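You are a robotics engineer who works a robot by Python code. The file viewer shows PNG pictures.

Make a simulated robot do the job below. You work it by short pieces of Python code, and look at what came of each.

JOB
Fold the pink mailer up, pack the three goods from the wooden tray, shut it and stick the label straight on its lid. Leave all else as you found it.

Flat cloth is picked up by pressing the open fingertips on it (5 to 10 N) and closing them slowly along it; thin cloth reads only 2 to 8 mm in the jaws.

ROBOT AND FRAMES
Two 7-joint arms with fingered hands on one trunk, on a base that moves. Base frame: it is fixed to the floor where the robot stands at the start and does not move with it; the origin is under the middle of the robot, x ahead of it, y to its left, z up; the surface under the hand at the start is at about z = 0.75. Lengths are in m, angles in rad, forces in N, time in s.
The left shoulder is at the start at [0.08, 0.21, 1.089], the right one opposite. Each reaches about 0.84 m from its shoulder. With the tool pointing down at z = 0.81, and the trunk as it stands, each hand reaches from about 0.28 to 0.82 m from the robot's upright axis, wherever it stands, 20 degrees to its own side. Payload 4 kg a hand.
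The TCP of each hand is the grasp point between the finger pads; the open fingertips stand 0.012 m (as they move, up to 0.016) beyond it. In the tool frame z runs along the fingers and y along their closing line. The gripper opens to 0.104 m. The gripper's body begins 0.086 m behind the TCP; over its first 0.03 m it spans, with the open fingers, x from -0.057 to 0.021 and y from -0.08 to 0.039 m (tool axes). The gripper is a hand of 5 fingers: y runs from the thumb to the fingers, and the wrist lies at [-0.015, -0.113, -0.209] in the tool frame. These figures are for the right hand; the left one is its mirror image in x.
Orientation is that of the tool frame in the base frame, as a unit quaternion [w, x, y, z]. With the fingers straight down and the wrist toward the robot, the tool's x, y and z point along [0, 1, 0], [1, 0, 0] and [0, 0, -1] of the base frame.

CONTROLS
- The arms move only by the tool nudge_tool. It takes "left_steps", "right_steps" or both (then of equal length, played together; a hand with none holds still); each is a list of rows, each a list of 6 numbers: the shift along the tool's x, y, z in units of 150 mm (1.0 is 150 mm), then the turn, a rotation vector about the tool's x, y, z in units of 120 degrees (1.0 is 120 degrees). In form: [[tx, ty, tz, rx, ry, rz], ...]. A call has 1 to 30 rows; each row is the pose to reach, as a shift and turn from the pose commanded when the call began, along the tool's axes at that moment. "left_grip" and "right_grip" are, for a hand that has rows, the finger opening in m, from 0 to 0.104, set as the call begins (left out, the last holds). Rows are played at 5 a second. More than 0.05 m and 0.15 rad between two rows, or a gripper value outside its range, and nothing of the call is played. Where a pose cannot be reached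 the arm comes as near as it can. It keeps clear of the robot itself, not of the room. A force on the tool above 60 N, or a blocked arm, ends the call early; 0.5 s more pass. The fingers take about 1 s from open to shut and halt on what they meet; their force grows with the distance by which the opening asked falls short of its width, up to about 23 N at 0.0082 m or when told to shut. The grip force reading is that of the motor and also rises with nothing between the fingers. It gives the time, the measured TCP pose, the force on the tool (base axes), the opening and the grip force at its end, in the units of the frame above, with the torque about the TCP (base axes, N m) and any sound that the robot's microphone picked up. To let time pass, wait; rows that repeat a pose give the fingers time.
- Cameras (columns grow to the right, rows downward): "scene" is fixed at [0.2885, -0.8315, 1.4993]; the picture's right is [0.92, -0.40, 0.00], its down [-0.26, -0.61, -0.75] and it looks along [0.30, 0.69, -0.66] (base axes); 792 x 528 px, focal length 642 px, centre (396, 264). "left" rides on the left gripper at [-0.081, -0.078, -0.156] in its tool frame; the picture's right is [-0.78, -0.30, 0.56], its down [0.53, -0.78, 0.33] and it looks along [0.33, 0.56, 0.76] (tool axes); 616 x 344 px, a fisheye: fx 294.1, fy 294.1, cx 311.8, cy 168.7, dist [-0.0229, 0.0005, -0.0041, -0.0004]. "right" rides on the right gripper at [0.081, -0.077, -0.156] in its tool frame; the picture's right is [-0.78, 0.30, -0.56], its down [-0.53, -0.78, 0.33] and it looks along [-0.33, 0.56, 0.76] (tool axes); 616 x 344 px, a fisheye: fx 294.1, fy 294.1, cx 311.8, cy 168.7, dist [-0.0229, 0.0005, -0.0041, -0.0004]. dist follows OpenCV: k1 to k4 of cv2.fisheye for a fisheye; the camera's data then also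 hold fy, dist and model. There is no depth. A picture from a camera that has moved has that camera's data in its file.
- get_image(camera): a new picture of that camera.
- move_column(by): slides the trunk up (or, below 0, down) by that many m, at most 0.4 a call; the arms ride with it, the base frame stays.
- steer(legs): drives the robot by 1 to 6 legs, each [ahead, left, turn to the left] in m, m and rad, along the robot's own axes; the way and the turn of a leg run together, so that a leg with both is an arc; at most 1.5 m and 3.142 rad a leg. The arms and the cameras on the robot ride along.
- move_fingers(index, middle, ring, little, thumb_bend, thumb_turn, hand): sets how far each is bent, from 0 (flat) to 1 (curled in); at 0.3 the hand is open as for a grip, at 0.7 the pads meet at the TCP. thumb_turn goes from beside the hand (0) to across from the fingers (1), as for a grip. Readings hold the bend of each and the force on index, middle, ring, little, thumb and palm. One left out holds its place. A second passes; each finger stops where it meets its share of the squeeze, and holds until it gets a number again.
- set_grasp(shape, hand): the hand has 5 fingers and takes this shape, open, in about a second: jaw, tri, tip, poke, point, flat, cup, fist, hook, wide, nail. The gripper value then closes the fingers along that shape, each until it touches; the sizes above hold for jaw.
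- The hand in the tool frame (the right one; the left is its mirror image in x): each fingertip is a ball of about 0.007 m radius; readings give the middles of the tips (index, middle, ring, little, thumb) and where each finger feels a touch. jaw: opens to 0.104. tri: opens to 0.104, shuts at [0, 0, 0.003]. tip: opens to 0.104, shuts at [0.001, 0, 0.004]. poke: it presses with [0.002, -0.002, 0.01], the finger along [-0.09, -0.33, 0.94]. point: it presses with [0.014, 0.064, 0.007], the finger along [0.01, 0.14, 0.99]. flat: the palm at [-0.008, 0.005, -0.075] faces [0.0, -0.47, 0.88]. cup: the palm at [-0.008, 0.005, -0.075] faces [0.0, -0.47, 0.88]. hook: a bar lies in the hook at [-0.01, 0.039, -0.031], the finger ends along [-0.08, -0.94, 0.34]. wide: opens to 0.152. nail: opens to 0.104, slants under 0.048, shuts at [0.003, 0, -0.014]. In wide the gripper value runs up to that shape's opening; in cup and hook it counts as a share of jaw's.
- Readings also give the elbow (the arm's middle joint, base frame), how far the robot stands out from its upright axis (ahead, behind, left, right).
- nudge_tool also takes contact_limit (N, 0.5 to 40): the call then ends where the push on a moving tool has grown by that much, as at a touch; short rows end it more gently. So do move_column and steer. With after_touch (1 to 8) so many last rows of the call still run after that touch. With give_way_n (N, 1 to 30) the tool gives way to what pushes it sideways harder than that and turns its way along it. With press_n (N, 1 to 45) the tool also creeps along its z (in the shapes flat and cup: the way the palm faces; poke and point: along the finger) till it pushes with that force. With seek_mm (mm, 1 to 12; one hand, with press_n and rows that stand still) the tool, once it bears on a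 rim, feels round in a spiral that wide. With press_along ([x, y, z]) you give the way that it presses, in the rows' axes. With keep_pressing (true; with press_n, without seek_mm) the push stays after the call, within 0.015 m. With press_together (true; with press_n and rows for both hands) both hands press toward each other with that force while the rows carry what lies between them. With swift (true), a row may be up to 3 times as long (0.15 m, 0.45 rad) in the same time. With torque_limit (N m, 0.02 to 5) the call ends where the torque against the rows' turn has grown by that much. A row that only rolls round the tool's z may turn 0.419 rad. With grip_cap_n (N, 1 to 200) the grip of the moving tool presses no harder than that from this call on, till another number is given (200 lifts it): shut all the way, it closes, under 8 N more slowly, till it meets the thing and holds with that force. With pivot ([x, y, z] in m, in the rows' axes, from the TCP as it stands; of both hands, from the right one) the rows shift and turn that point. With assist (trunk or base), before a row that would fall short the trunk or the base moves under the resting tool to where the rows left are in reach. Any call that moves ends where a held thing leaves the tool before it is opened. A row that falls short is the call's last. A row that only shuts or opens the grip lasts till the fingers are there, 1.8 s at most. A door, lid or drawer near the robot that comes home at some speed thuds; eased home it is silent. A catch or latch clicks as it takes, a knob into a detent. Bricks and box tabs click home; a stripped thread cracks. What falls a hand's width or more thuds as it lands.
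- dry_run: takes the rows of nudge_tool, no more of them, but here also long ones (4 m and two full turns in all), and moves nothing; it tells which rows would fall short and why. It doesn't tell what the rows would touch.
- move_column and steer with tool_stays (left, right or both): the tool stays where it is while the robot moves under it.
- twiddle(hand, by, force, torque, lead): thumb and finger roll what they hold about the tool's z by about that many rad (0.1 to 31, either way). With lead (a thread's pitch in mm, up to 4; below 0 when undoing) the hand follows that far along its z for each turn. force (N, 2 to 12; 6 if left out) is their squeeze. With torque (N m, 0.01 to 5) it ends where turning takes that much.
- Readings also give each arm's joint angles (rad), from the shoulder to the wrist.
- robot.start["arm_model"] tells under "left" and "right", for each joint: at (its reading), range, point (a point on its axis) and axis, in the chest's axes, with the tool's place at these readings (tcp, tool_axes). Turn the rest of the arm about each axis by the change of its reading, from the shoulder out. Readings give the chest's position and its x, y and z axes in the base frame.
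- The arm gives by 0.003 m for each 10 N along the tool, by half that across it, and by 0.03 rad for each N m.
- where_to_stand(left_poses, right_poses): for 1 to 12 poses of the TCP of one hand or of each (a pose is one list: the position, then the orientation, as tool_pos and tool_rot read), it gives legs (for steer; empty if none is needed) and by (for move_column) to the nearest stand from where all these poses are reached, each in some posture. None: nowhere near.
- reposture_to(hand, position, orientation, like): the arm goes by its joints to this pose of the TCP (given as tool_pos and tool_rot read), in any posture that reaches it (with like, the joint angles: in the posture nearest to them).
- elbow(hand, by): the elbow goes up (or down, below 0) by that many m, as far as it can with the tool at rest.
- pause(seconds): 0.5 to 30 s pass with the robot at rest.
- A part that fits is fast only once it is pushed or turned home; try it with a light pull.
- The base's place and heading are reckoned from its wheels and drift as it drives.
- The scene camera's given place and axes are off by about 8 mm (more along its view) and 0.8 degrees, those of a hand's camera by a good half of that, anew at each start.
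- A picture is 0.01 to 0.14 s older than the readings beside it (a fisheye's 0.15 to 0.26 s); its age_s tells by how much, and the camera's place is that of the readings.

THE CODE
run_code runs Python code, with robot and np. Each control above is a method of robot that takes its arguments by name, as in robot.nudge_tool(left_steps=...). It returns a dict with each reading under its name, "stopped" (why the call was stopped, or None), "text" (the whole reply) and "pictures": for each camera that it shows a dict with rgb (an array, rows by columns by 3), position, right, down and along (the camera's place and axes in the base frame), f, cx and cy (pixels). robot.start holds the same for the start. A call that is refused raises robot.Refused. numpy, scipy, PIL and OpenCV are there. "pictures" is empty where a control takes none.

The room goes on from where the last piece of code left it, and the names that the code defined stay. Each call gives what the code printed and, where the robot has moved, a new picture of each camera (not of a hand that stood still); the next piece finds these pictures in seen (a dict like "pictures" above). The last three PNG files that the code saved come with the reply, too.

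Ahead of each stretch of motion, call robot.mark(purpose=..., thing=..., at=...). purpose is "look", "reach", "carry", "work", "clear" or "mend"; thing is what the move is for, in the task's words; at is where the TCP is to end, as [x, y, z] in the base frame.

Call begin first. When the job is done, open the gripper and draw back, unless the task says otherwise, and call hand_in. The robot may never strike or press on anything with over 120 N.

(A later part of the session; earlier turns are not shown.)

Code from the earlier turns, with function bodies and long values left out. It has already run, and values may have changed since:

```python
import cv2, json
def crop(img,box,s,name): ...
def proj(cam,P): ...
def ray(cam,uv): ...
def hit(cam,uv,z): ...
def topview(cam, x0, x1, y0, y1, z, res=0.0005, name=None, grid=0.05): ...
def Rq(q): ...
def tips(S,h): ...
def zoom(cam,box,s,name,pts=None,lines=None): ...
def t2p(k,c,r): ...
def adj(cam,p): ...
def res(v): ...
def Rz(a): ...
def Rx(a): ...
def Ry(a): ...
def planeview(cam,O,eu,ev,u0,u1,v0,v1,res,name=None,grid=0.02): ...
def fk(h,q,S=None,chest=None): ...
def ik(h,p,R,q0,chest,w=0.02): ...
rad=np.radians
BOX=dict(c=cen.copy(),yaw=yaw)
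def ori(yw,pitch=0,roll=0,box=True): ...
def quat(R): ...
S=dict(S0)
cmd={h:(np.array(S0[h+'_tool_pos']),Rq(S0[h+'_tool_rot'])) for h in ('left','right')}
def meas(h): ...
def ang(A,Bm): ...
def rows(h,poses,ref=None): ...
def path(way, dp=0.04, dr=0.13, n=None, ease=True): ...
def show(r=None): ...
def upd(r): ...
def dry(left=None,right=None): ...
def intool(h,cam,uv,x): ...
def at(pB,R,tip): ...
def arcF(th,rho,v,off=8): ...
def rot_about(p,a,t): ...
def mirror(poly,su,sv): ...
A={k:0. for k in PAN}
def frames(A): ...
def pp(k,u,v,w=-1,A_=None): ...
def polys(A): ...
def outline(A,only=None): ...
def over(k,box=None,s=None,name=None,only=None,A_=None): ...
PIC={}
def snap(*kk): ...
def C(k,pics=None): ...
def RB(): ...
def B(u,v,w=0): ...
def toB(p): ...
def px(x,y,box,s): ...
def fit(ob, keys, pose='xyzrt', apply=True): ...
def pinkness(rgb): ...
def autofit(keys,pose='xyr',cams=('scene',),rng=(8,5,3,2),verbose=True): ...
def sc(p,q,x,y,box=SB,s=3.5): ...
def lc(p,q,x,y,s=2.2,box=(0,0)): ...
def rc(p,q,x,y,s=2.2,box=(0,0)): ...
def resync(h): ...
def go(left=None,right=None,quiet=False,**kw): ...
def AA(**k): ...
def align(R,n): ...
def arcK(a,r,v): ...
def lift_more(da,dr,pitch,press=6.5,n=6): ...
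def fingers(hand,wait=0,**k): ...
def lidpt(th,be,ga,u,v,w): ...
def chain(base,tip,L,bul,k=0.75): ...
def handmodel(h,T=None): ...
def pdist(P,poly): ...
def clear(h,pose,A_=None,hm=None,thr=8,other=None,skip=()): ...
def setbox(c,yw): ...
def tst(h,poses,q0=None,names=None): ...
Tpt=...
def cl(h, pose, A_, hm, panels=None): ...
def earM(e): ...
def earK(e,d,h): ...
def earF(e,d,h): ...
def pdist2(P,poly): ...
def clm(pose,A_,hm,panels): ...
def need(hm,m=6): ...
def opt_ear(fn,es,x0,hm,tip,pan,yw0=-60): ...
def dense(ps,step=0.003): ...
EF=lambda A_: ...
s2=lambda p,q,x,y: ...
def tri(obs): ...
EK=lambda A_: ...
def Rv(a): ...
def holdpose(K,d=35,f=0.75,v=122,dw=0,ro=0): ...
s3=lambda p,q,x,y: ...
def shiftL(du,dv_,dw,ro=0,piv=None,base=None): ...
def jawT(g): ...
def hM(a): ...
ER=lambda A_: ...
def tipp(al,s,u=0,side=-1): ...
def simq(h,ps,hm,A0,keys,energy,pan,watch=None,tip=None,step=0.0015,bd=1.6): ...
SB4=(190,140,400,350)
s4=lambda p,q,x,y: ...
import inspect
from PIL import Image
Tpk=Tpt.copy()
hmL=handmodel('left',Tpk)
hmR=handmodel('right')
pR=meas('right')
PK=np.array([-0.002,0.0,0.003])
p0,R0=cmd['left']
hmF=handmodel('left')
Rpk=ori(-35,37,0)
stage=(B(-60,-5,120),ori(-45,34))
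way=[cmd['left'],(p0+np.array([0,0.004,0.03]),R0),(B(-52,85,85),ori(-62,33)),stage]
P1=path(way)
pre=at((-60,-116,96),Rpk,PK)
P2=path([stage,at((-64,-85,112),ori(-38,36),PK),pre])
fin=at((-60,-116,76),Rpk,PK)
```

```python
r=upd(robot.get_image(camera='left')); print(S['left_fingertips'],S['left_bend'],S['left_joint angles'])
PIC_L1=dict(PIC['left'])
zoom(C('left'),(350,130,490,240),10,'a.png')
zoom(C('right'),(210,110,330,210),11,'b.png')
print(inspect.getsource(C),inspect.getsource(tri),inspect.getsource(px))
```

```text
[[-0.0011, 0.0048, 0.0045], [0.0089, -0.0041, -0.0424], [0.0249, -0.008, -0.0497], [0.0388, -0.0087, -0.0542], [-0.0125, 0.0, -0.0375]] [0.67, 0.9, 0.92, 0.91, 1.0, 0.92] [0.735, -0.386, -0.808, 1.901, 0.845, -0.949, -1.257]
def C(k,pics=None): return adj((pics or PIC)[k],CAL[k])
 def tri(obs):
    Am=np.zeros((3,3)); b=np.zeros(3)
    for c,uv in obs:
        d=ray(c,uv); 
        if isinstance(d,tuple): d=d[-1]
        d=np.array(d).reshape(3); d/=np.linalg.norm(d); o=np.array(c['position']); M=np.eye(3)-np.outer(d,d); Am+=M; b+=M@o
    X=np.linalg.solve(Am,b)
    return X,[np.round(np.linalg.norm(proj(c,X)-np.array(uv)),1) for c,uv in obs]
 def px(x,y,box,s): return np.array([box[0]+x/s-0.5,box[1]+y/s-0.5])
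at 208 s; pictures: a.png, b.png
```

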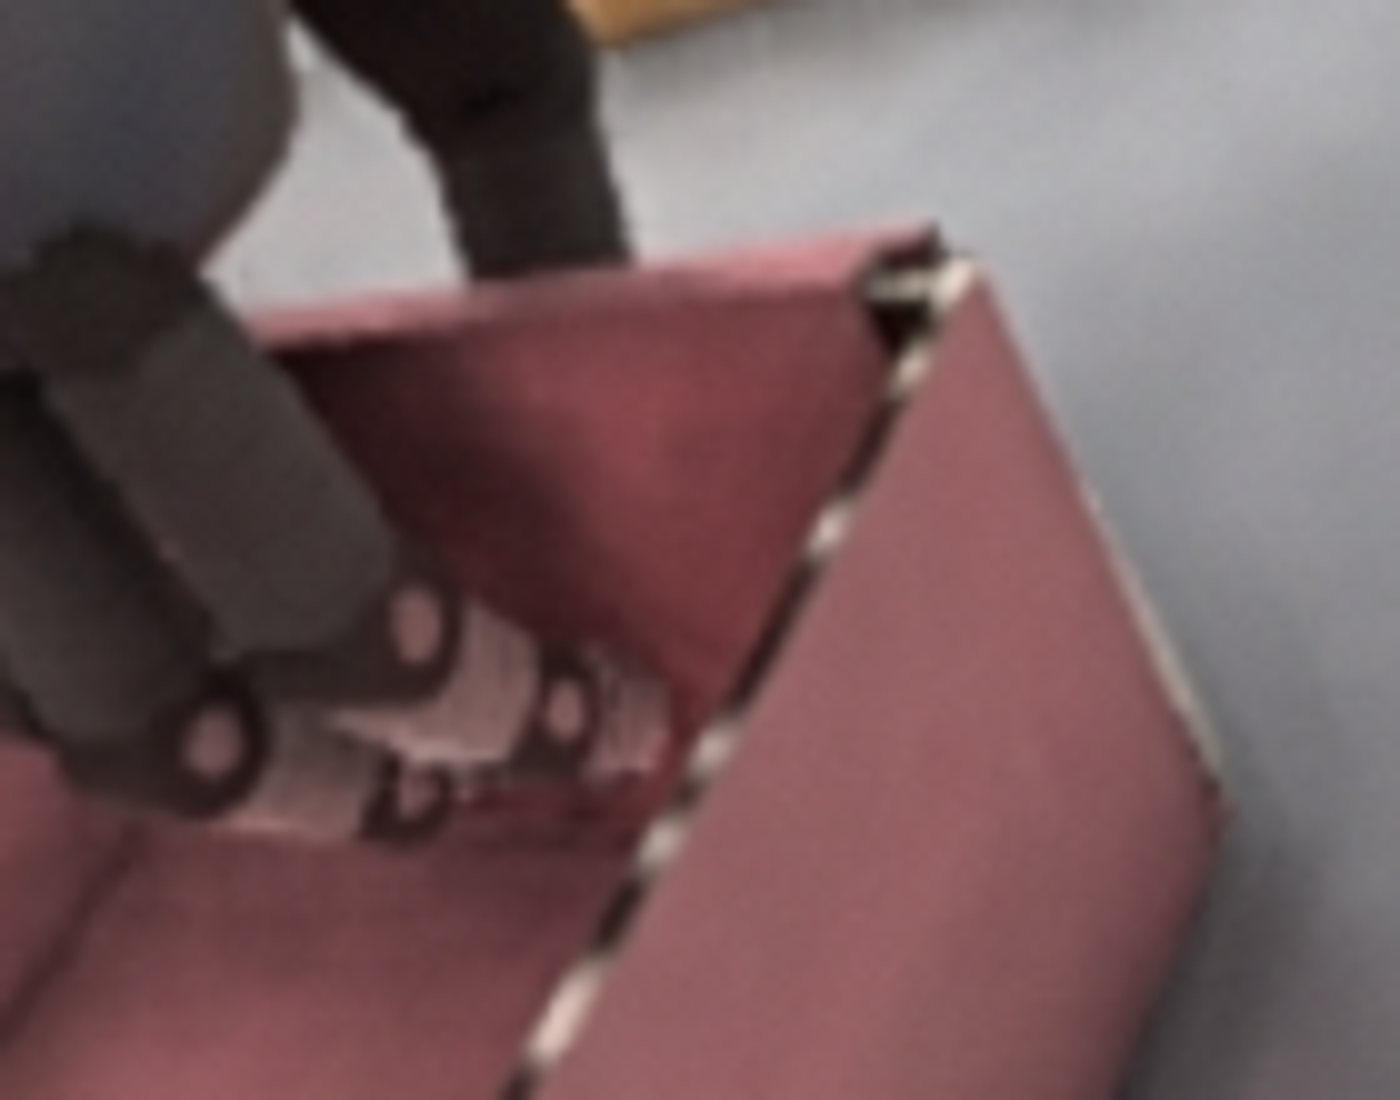

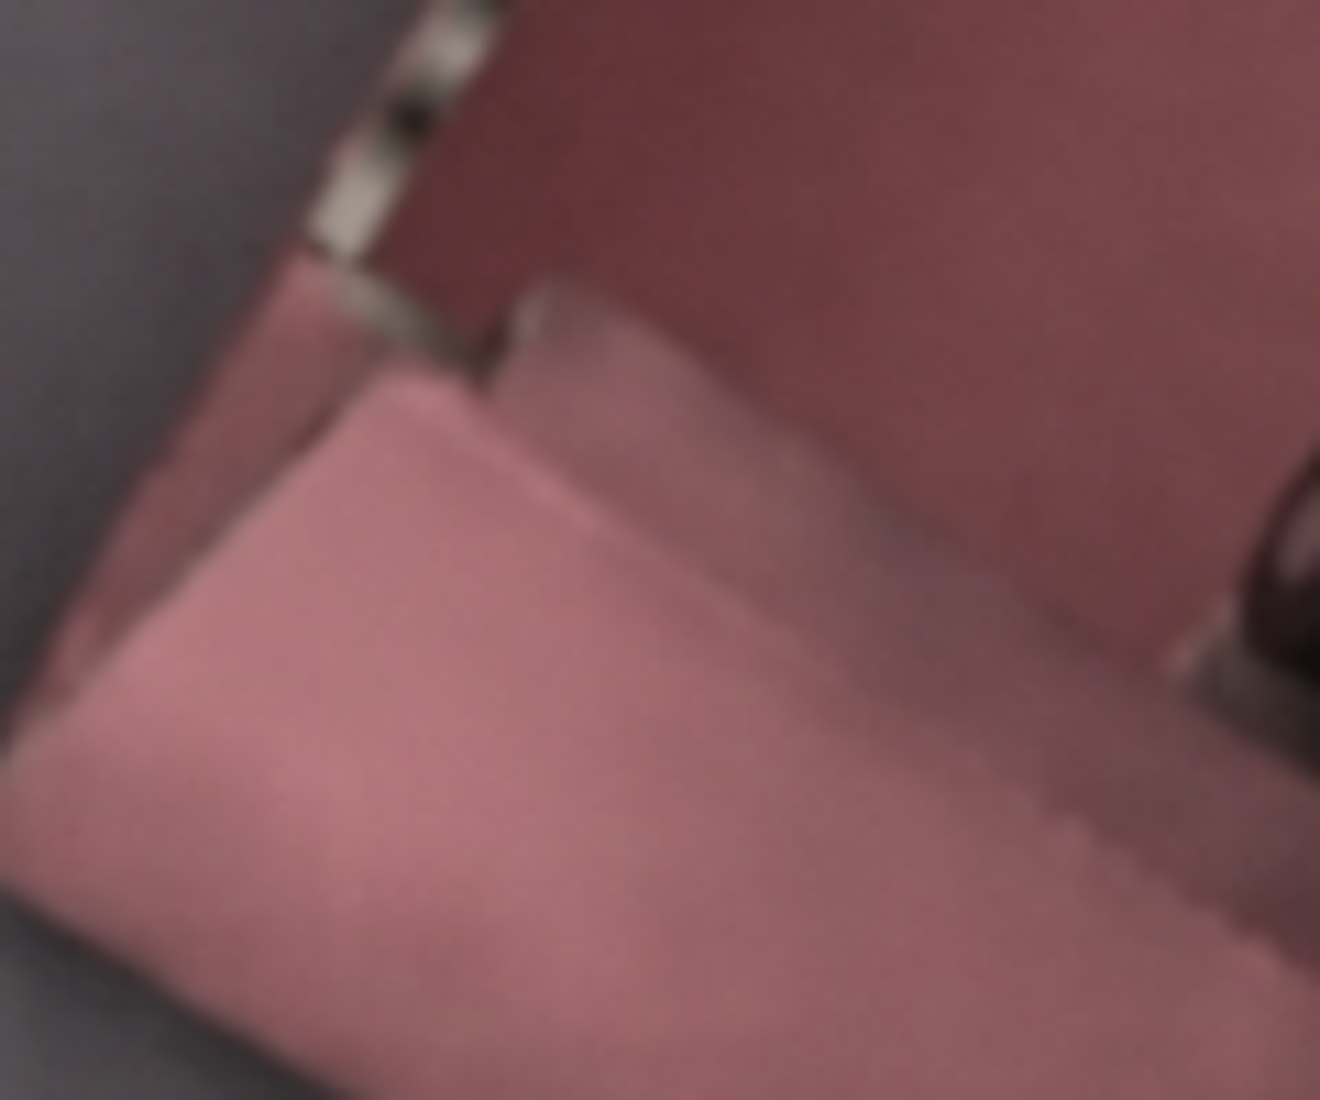

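```python
bl=(350,130,490,240); br=(210,110,330,210)
for nm,a,b in [('strip inner',(860,285),(545,280)),('strip outer',(937,224),(490,392)),('F top',(968,262),(325,250)),('bottom',(1222,795),(-25,850))]:
    X,e=tri([(C('left'),px(*a,bl,10)),(C('right'),px(*b,br,11))]); print(nm,np.round(toB(X),1),e)
for h in ('right',):
    p,R=meas(h); print(np.round(toB(p+np.array(S['right_touch'])@R.T),1) if not isinstance(S['right_touch'],str) else S['right_touch'])
over('left',bl,10,'a.png')
```

```text
strip inner [ -75.3 -113.7   76.8] [np.float64(0.3), np.float64(0.5)]
strip outer [ -77.  -121.3   76.4] [np.float64(2.4), np.float64(4.5)]
F top [ -84.  -117.5   74.8] [np.float64(0.3), np.float64(0.6)]
bottom [ -77.7 -121.1    1. ] [np.float64(0.3), np.float64(0.4)]
[[ -16.3 -112.6   25.3]
 [   0.5 -111.4   26.2]
 [  16.3 -111.    29.2]
 [  31.6 -111.4   40.8]
 [ -11.3 -122.1   27.7]]
at 208 s; pictures: a.png
```

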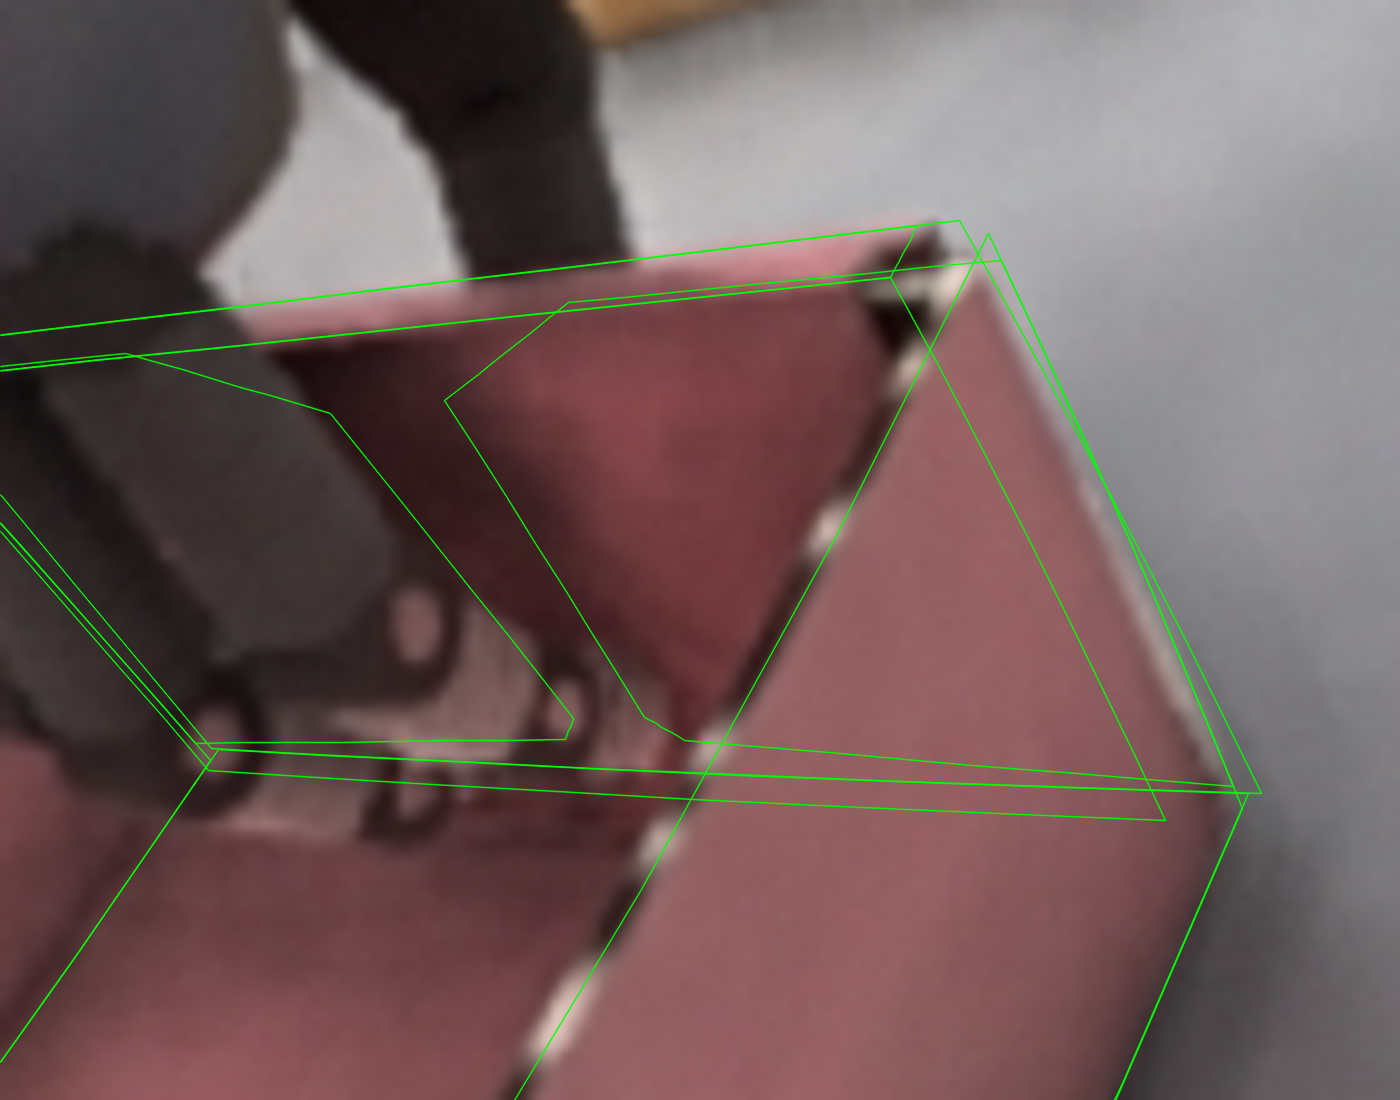

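```python
c=C('left')
for q in [(480,848),(640,845),(480,815),(640,820)]:
    print(q,np.round(toB(hit(c,px(*q,bl,10),0.7525)),1))
ims=[robot.get_image(camera='left')['pictures']['left']['rgb'].astype(float) for i in range(6)]
m=np.mean(ims,0); b2=(385,195,425,225)
cr=m[b2[1]:b2[3],b2[0]:b2[2]]; cr=np.clip((cr-30)*2.2,0,255).astype(np.uint8)
im=np.array(Image.fromarray(cr).resize((1200,900),Image.BICUBIC))
for (v,w,col) in [(-111,0,(0,255,0)),(-114.3,0,(255,255,0))]:
    for u in (0,27,42,57,73):
        p=proj(c,B(u,v,w)); cv2.circle(im,(int((p[0]+.5-b2[0])*30),int((p[1]+.5-b2[1])*30)),5,col,-1)
Image.fromarray(im).save('a.png')
```

```text
(480, 848) [  20.  -109.2    0. ]
(640, 845) [  -4.  -111.4    0. ]
(480, 815) [  23.2 -114.1    0. ]
(640, 820) [  -1.9 -114.9    0. ]
at 208 s; pictures: a.png
```

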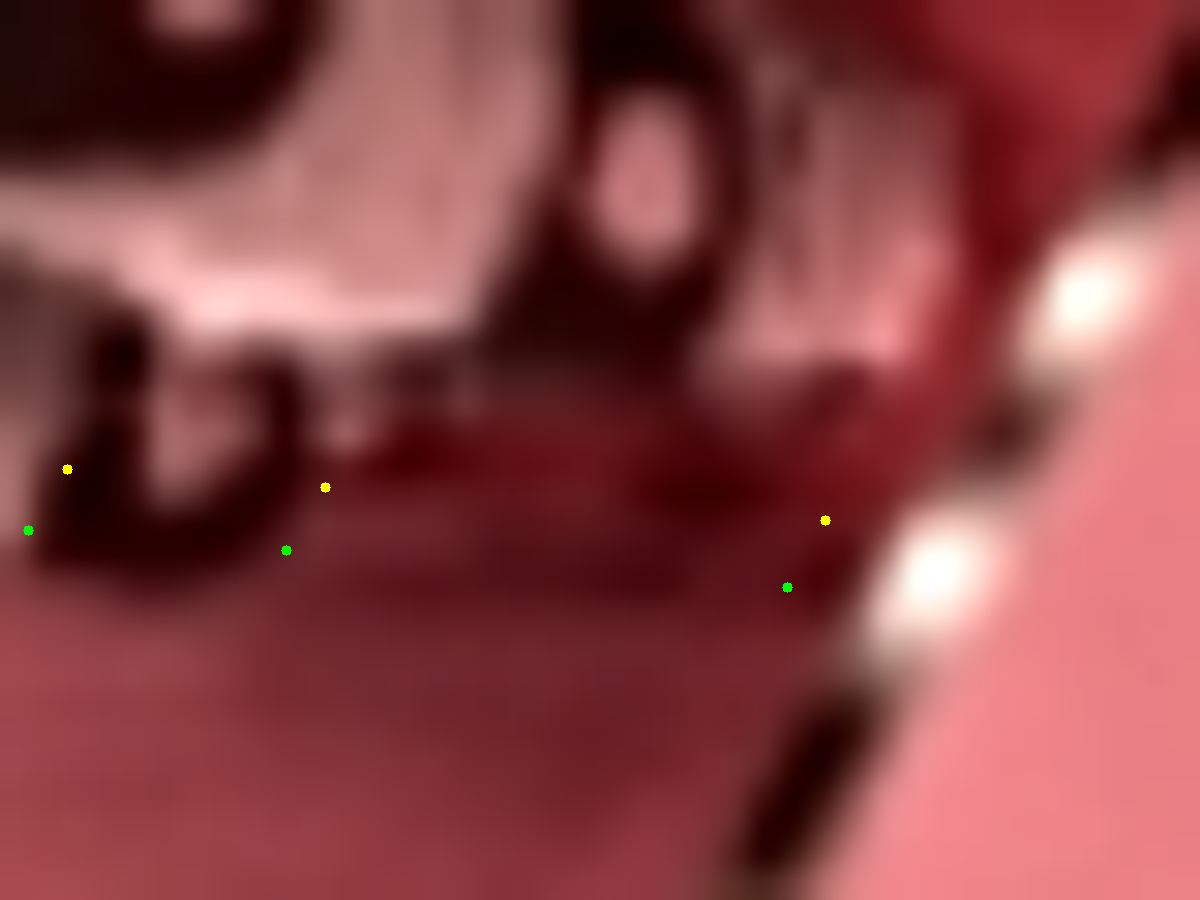

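```python
PK=np.array(S['left_fingertips'][0]); hmL=handmodel('left')
pre=at((-60,-115.5,92),Rpk,PK)
P2=path([cmd['left'],at((-64,-85,110),ori(-38,36),PK),pre])
for p in P2[-3:]: print(np.round(toB(p[0])),clear('left',p,A,hmL,12,other=(hmR,pR)))
print(clear('left',at((-60,-115.5,80),Rpk,PK),A,hmL,12,other=(hmR,pR)))
go(left=P2)
print(S['left_fingertips'],S['left_bend'],np.round(toB(tips(S,'left')),1))
snap('scene','left','right')
zoom(C('right'),(130,30,400,260),5,'a.png',pts=[tips(S,'left')[0]])
```

```text
[-69. -77. 112.] idx2/OTHER palm:28
[ -66. -100.  100.] idx2/OTHER palm:23
[ -65. -111.   93.] idx2/iR:9 idx2/sR:9 idx2/oR:11 mid0/OTHER palm:18
idx2/iR:-3 idx2/sR:-3 idx2/oR:1 idx2/eFR:2 ring0/OTHER palm:14
t 209.5 stopped: None
left B [ -63.7 -109.    93.5] xyz [ 0.3782 -0.1398  0.846 ] F [1.2, 0.1, -0.6] gap 0.0003 ff [0.0, 0.0, 0.1, 0.0, 0.0, 0.1] elb [-0.0461, 0.1415, 0.9547] err [1.2 1.7 0.8] 0.006
right B [ -10.7 -117.6   28.4] xyz [ 0.4298 -0.1548  0.7809] F [-0.2, -0.2, 9.0] gap 0.0117 ff [9.1, 4.9, 1.0, 3.2, 17.8, 0.0] elb [0.1369, -0.3154, 0.946] err [ 0.1 -0.1  2.9] 0.01
  > right_touch: [[0.006, 0.0045, 0.0027], [-0.0103, 0.0059, 0.0016], [-0.0275, 0.0057, -0.0018], [-0.0435, 0.0064, -0.0125], [-0.0005, -0.0041, 0.0009]]
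  > left joints allow a turn about the tool's z of: [5.236, 0.0]
  > stops so far: 1, the hardest at 63 N
[[-0.0029, 0.0015, 0.003], [0.0098, -0.0038, -0.0472], [0.0246, -0.0071, -0.0553], [0.0369, -0.0081, -0.0616], [-0.0058, -0.0035, -0.04]] [0.71, 0.93, 0.95, 0.96, 1.0, 1.0] [[ -62.9 -113.1   92. ]
 [ -84.1  -83.1  128.9]
 [ -81.8  -66.7  133.5]
 [ -78.6  -54.   138. ]
 [ -89.2  -98.5  123.3]]
at 209 s; pictures: scene, left, a.png
```

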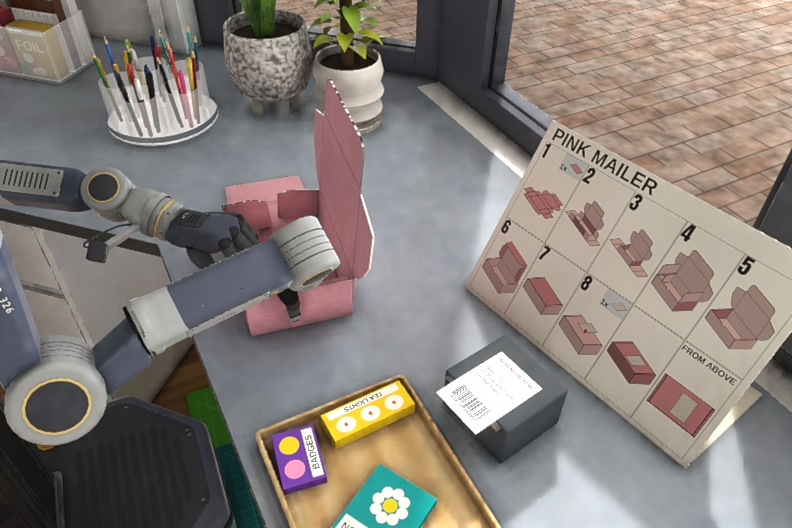

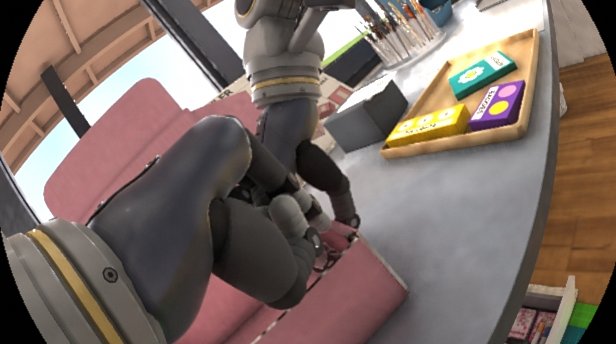

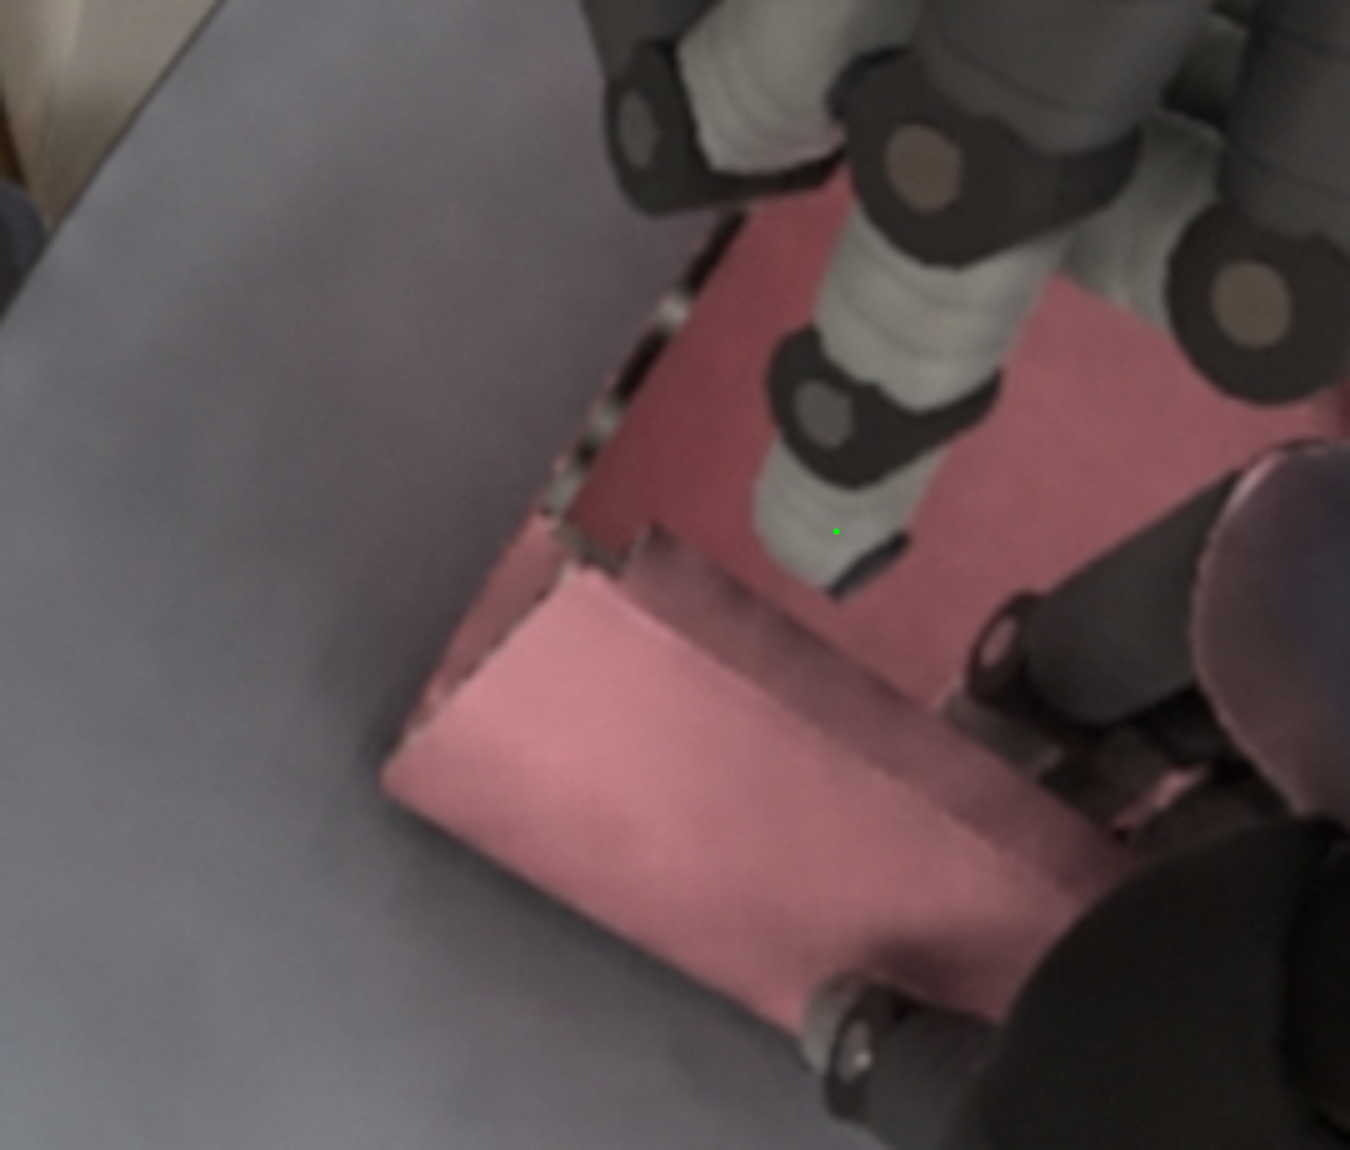

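```python
PK=np.array(S['left_fingertips'][0]); resync('left'); cmd['left']=(cmd['left'][0],Rpk)
tg=[at((-60,-114.8,w),Rpk,PK) for w in (88,84,81,78,75,73)]
robot.mark(purpose='work',thing='top of the mailer\'s right side wall',at=[float(x) for x in np.round(tg[-1][0],3)])
r=go(left=tg,contact_limit=25)
print(r['text'])
print(np.round(toB(tips(S,'left')[0]),1))
snap('scene','left','right')
zoom(C('right'),(130,30,400,260),5,'a.png',pts=[tips(S,'left')[0]])
```

```text
t 211.1 stopped: None
left B [ -63.1 -109.6   82. ] xyz [ 0.3787 -0.1405  0.8345] F [-2.4, 3.7, 15.7] gap 0.0003 ff [16.4, 0.0, 0.0, 0.1, 0.0, 0.0] elb [-0.0391, 0.1573, 0.9506] err [-2.2  1.4  7.5] 0.017
right B [ -10.9 -117.8   28.2] xyz [ 0.4296 -0.155   0.7807] F [1.7, -0.3, 7.1] gap 0.0112 ff [8.8, 5.2, 1.1, 2.2, 18.1, 0.0] elb [0.1369, -0.3154, 0.946] err [-0.1 -0.3  2.7] 0.012
  > left_touch: [[-0.0023, 0.0044, 0.0093], -, -, -, -]
  > right_touch: [[0.0066, 0.0057, 0.0033], [-0.0109, 0.0064, 0.0017], [-0.0274, 0.0057, -0.0003], [-0.0413, 0.0062, -0.0115], [0.0006, -0.0042, 0.0009]]
  > left joints allow a turn about the tool's z of: [5.236, 0.0]
  > heard: click, click
  > stops so far: 1, the hardest at 63 N
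clock: 211.1
left_tool_pos: [0.3787, -0.1405, 0.8345]
left_tool_rot: [0.296, 0.863, 0.386, 0.134]
left_ft_force: [-2.4, 3.7, 15.7]
left_wrist_torque: [-0.09, -0.06, -0.04]
left_finger_gap: 0.0003
left_finger_force: 0.0
left_shape: poke
left_bend: [0.7, 0.93, 0.95, 0.96, 1.0, 1.0]
left_finger forces: [16.4, 0.0, 0.0, 0.1, 0.0, 0.0]
left_fingertips: [[-0.0018, 0.0027, 0.0038], [0.0098, -0.0038, -0.0472], [0.0246, -0.0071, -0.0553], [0.0369, -0.0081, -0.0616], [-0.0058, -0.0035, -0.04]]
left_touch: [[-0.0023, 0.0044, 0.0093], -, -, -, -]
left_joint angles: [0.559, -0.41, -1.063, 1.644, 0.616, -0.251, -1.018]
left_elbow: [-0.0391, 0.1573, 0.9506]
right_tool_pos: [0.4296, -0.155, 0.7807]
right_tool_rot: [0.005, 0.063, 0.998, -0.01]
right_ft_force: [1.7, -0.3, 7.1]
right_wrist_torque: [0.0, 0.02, 0.08]
right_finger_gap: 0.0112
right_finger_force: 23.0
right_shape: jaw
right_bend: [0.7, 0.69, 0.68, 0.69, 0.66, 1.0]
right_finger forces: [8.8, 5.2, 1.1, 2.2, 18.1, 0.0]
right_fingertips: [[0.0065, 0.0101, 0.0032], [-0.0111, 0.0103, 0.0017], [-0.0272, 0.0126, -0.0015], [-0.0418, 0.0115, -0.0125], [0.0, -0.0094, 0.0004]]
right_touch: [[0.0066, 0.0057, 0.0033], [-0.0109, 0.0064, 0.0017], [-0.0274, 0.0057, -0.0003], [-0.0413, 0.0062, -0.0115], [0.0006, -0.0042, 0.0009]]
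right_joint angles: [0.939, 0.442, -1.087, 1.459, 0.99, -1.485, -1.299]
right_elbow: [0.1369, -0.3154, 0.946]
left joints allow a turn about the tool's z of: [5.236, 0.0]
trunk travel left (down, up): [-0.595, 0.245]
robot x, y, heading: [-0.0003, -0.0015, 0.0]
stands out: [0.494, 0.27, 0.299, 0.379]
chest position: [-0.0013, 0.0001, 1.2199]
chest axes: [[1.0, 0.0, 0.0007], [0.0, 1.0, -0.0003], [-0.0007, 0.0003, 1.0]]
heard: click, click
stops so far: 1, the hardest at 63 N
[ -60.5 -113.6   80.7]
at 211 s; pictures: scene, left, a.png
```

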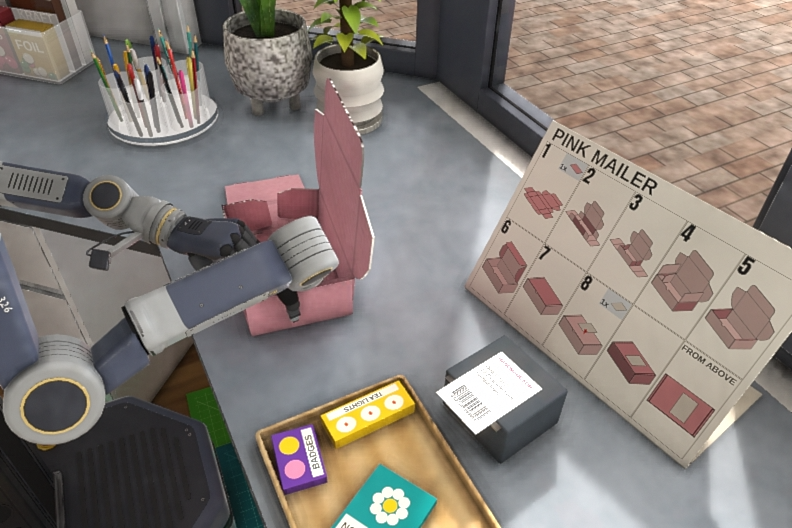

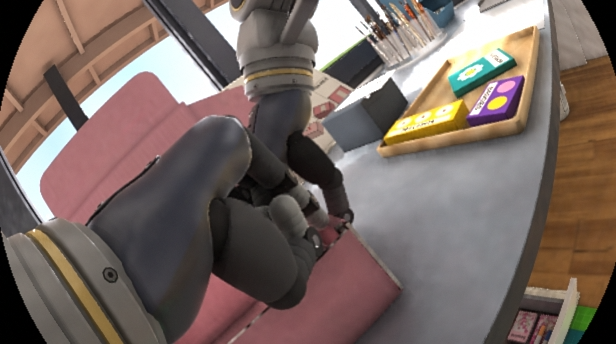

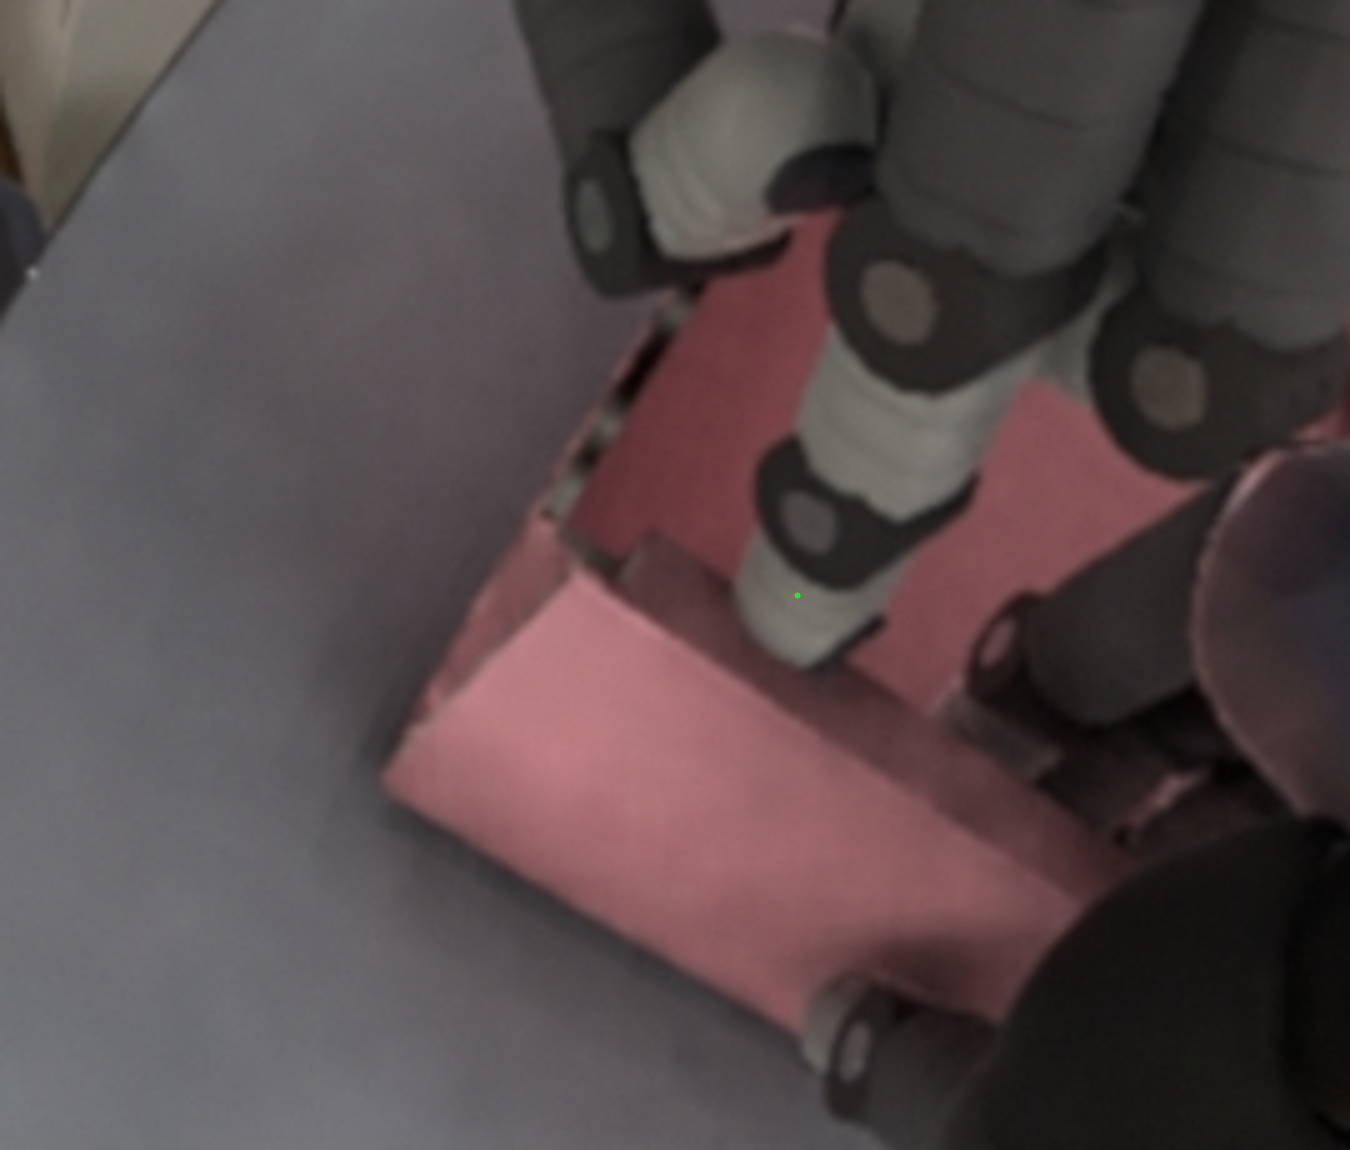

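```python
BOX['c']=B(0.3,2.6,0).copy(); A.update(F=85.5,K=85,eFL=86,eKL=91)
PIC_L2=dict(PIC['left'])
over('scene',SB4,5,'a.png'); zoom(C('scene'),(200,160,340,260),10,'b.png')
```

```text
at 211 s; pictures: a.png, b.png
```

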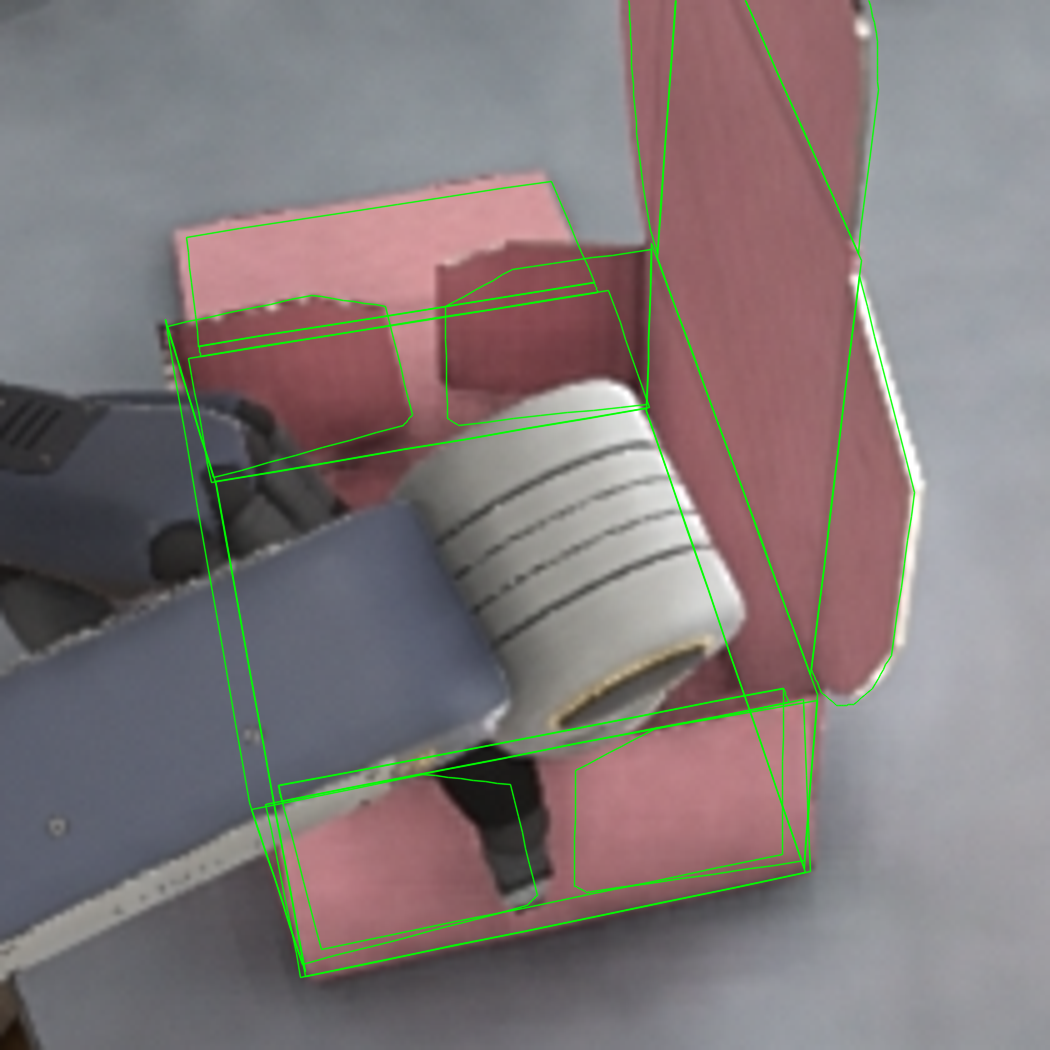

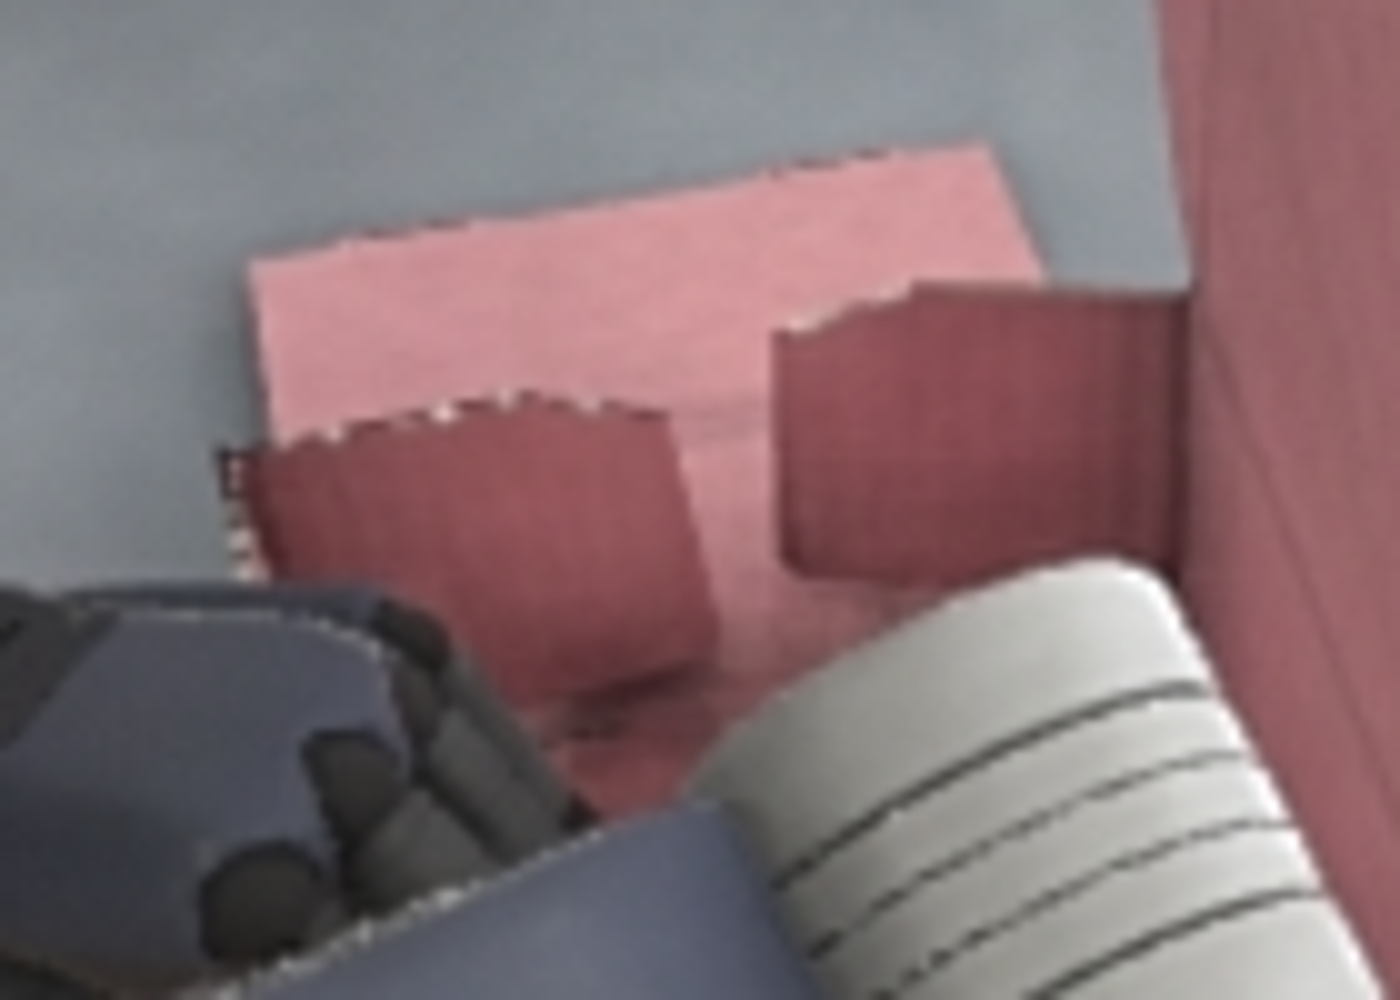

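```python
bx=(200,160,340,260)
ob=[sc('iL',(-73,278),248,262,bx,10),sc('iL',(73,278),990,145,bx,10),
    sc('eKL',(136,195),772,330,bx,10),sc('eKL',(149,171),915,283,bx,10),sc('eKL',(152,121),1188,292,bx,10),
    sc('eFL',(-136,195),668,410,bx,10),sc('eFL',(-149,171),520,393,bx,10),sc('F',(-155,121),222,452,bx,10),
    sc('oR',(-80.5,-123,-2),305,981,SB4,5),sc('oR',(80.5,-123,-2),813,872,SB4,5)]
c0=BOX['c'].copy(); y0=BOX['yaw']
fit(ob,['eKL','eFL'],pose='xyr')
print(np.round((BOX['c']-c0)@RB()*1000,1),np.degrees(BOX['yaw']-y0))
BOX['c']=c0; BOX['yaw']=y0
hmL=handmodel('left')
Re=ori(-35,30)
way=[cmd['left'],at((-60,-113,98),Rpk,PK),at((-45,-40,115),Rpk,PK),at((0,100,112),Re,PK),at((24,156,88),Re,PK),at((27,156,60),Re,PK)]
P1=path(way)
def earp(a,r=56,w=57):
    a=rad(a); return (83-r*np.sin(a)-9*np.cos(a),121+r*np.cos(a)+9*np.sin(a),w)
print([np.round(earp(a)) for a in (72,90,110,130)])
for p in P1: print(np.round(toB(p[0]+p[1]@PK)),clear('left',p,A,hmL,12,other=(hmR,pR)))
for a in (75,90,110,130):
    p=at(earp(a),Re,PK); print(a,clear('left',p,AA(eKL=a),hmL,14))
tst('left',P1[::3])
```

```text
c [ 0.4552 -0.0361  0.7525] yaw -6.3 tilt [0. 0.] {'eKL': np.float64(71.0), 'eFL': np.float64(85.8)} res [1.2 1.1 0.6 0.4 0.6 0.7 0.6 1.4 0.4 0.5]
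[-0.1  0.7  0. ] 0.6319867024028459
[array([ 27., 147.,  57.]), array([ 27., 130.,  57.]), array([ 33., 110.,  57.]), array([46., 92., 57.])]
[ -60. -116.   90.] idx2/iR:7 idx2/sR:7 idx2/oR:9 idx2/eFR:10 th1/F:12 mid0/OTHER palm:16
[ -58. -102.  105.] idx2/OTHER palm:18
[-50. -63. 114.] idx2/OTHER palm:25
[-41. -25. 115.] 
[-31.  10. 115.] 
[-20.  44. 114.] 
[ -8.  79. 113.] 
[  5. 113. 110.] 
[ 20. 149.  97.] 
[ 26. 156.  77.] idx2/eKL:10
[ 27. 156.  60.] idx2/eKL:6 idx1/eKL:8
75 idx2/eKL:-2 idx1/eKL:-1
90 idx2/eKL:-1 idx1/eKL:-1 th1/eFL:12 th2/eFL:14
110 idx1/eKL:-4 idx2/eKL:-3 th1/eFL:1 th2/eFL:8 th0/eFL:11
130 idx2/eKL:-8 idx1/eKL:-6 th0/eFL:5 th1/eFL:5
left 0 [ 0.381 -0.14   0.844] err 0.0000 0.000 [ 0.64 -0.45 -1.1   1.68  0.55 -0.33 -1.  ] elb [-0.04  0.14  0.95] wr [0.23 0.02 0.94]
left 1 [ 0.411 -0.053  0.869] err 0.0000 0.000 [ 0.59 -0.39 -0.82  1.86  0.75 -0.62 -1.11] elb [-0.03  0.15  0.95] wr [0.26 0.1  0.97]
left 2 [0.457 0.046 0.867] err 0.0000 0.000 [ 0.71 -0.17 -0.67  1.84  0.85 -0.93 -1.06] elb [0.02 0.18 0.93] wr [0.31 0.19 0.99]
left 3 [0.5   0.119 0.831] err 0.0000 0.000 [ 0.78  0.03 -0.6   1.6   1.06 -1.   -1.22] elb [0.07 0.21 0.92] wr [0.36 0.27 0.96]
at 211 s; pictures: none, as the robot has not moved
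```

```python
piv=B(-11,-120,0); BOX['yaw']=rad(-6.55); BOX['c']=BOX['c']+(piv-B(-11,-120,0))
def earp(a,r=56,w=58):
    a=rad(a); return (83-r*np.sin(a)+9*np.cos(a),121+r*np.cos(a)+9*np.sin(a),w)
Re=ori(-40,20)
way=[cmd['left'],at((-60,-115,98),Rpk,PK),at((-45,-40,115),Rpk,PK),at((0,100,112),ori(-38,26),PK),at((27,158,90),Re,PK),at((32,157,61),Re,PK)]+[at(earp(a),Re,PK) for a in (80,100,120,135)]
P1=path(way)
for a in (80,100,120,135):
    p=at(earp(a),Re,PK); print(a,np.round(earp(a)),clear('left',p,AA(eKL=a),hmL,14))
for p in P1: print(np.round(toB(p[0]+p[1]@PK)),clear('left',p,A,hmL,12,other=(hmR,pR)))
dry(left=P1)
```

```text
80 [ 29. 140.  58.] idx1/eKL:-3 idx2/eKL:-2
100 [ 26. 120.  58.] idx1/eKL:-3 idx2/eKL:-3 th1/eFL:9 th2/eFL:14
120 [ 30. 101.  58.] idx2/eKL:-3 idx1/eKL:-3 th1/eFL:8
135 [37. 88. 58.] idx2/eKL:-3 idx1/eKL:-2 th1/eFL:14
[ -60. -116.   92.] idx2/sR:9 idx2/iR:9 idx2/oR:10 idx2/eFR:12 mid0/OTHER palm:16
[ -57. -101.  107.] idx2/OTHER palm:17
[-48. -55. 114.] 
[-38. -15. 115.] 
[-27.  24. 114.] 
[-14.  62. 113.] 
[ -0.  99. 112.] 
[ 17. 142. 103.] 
[ 30. 158.  79.] 
[ 29. 135.  58.] idx2/eKL:-4 idx1/eKL:-1 th1/eKL:10
[ 30. 102.  58.] th1/eFL:8
[37. 88. 58.] 
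every row is in reach
left fingertips at the last pose, as now bent (base frame): [[0.502, 0.046, 0.809], [0.493, 0.071, 0.854], [0.501, 0.086, 0.861], [0.507, 0.097, 0.867], [0.484, 0.059, 0.849]]
at 211 s; pictures: scene
```

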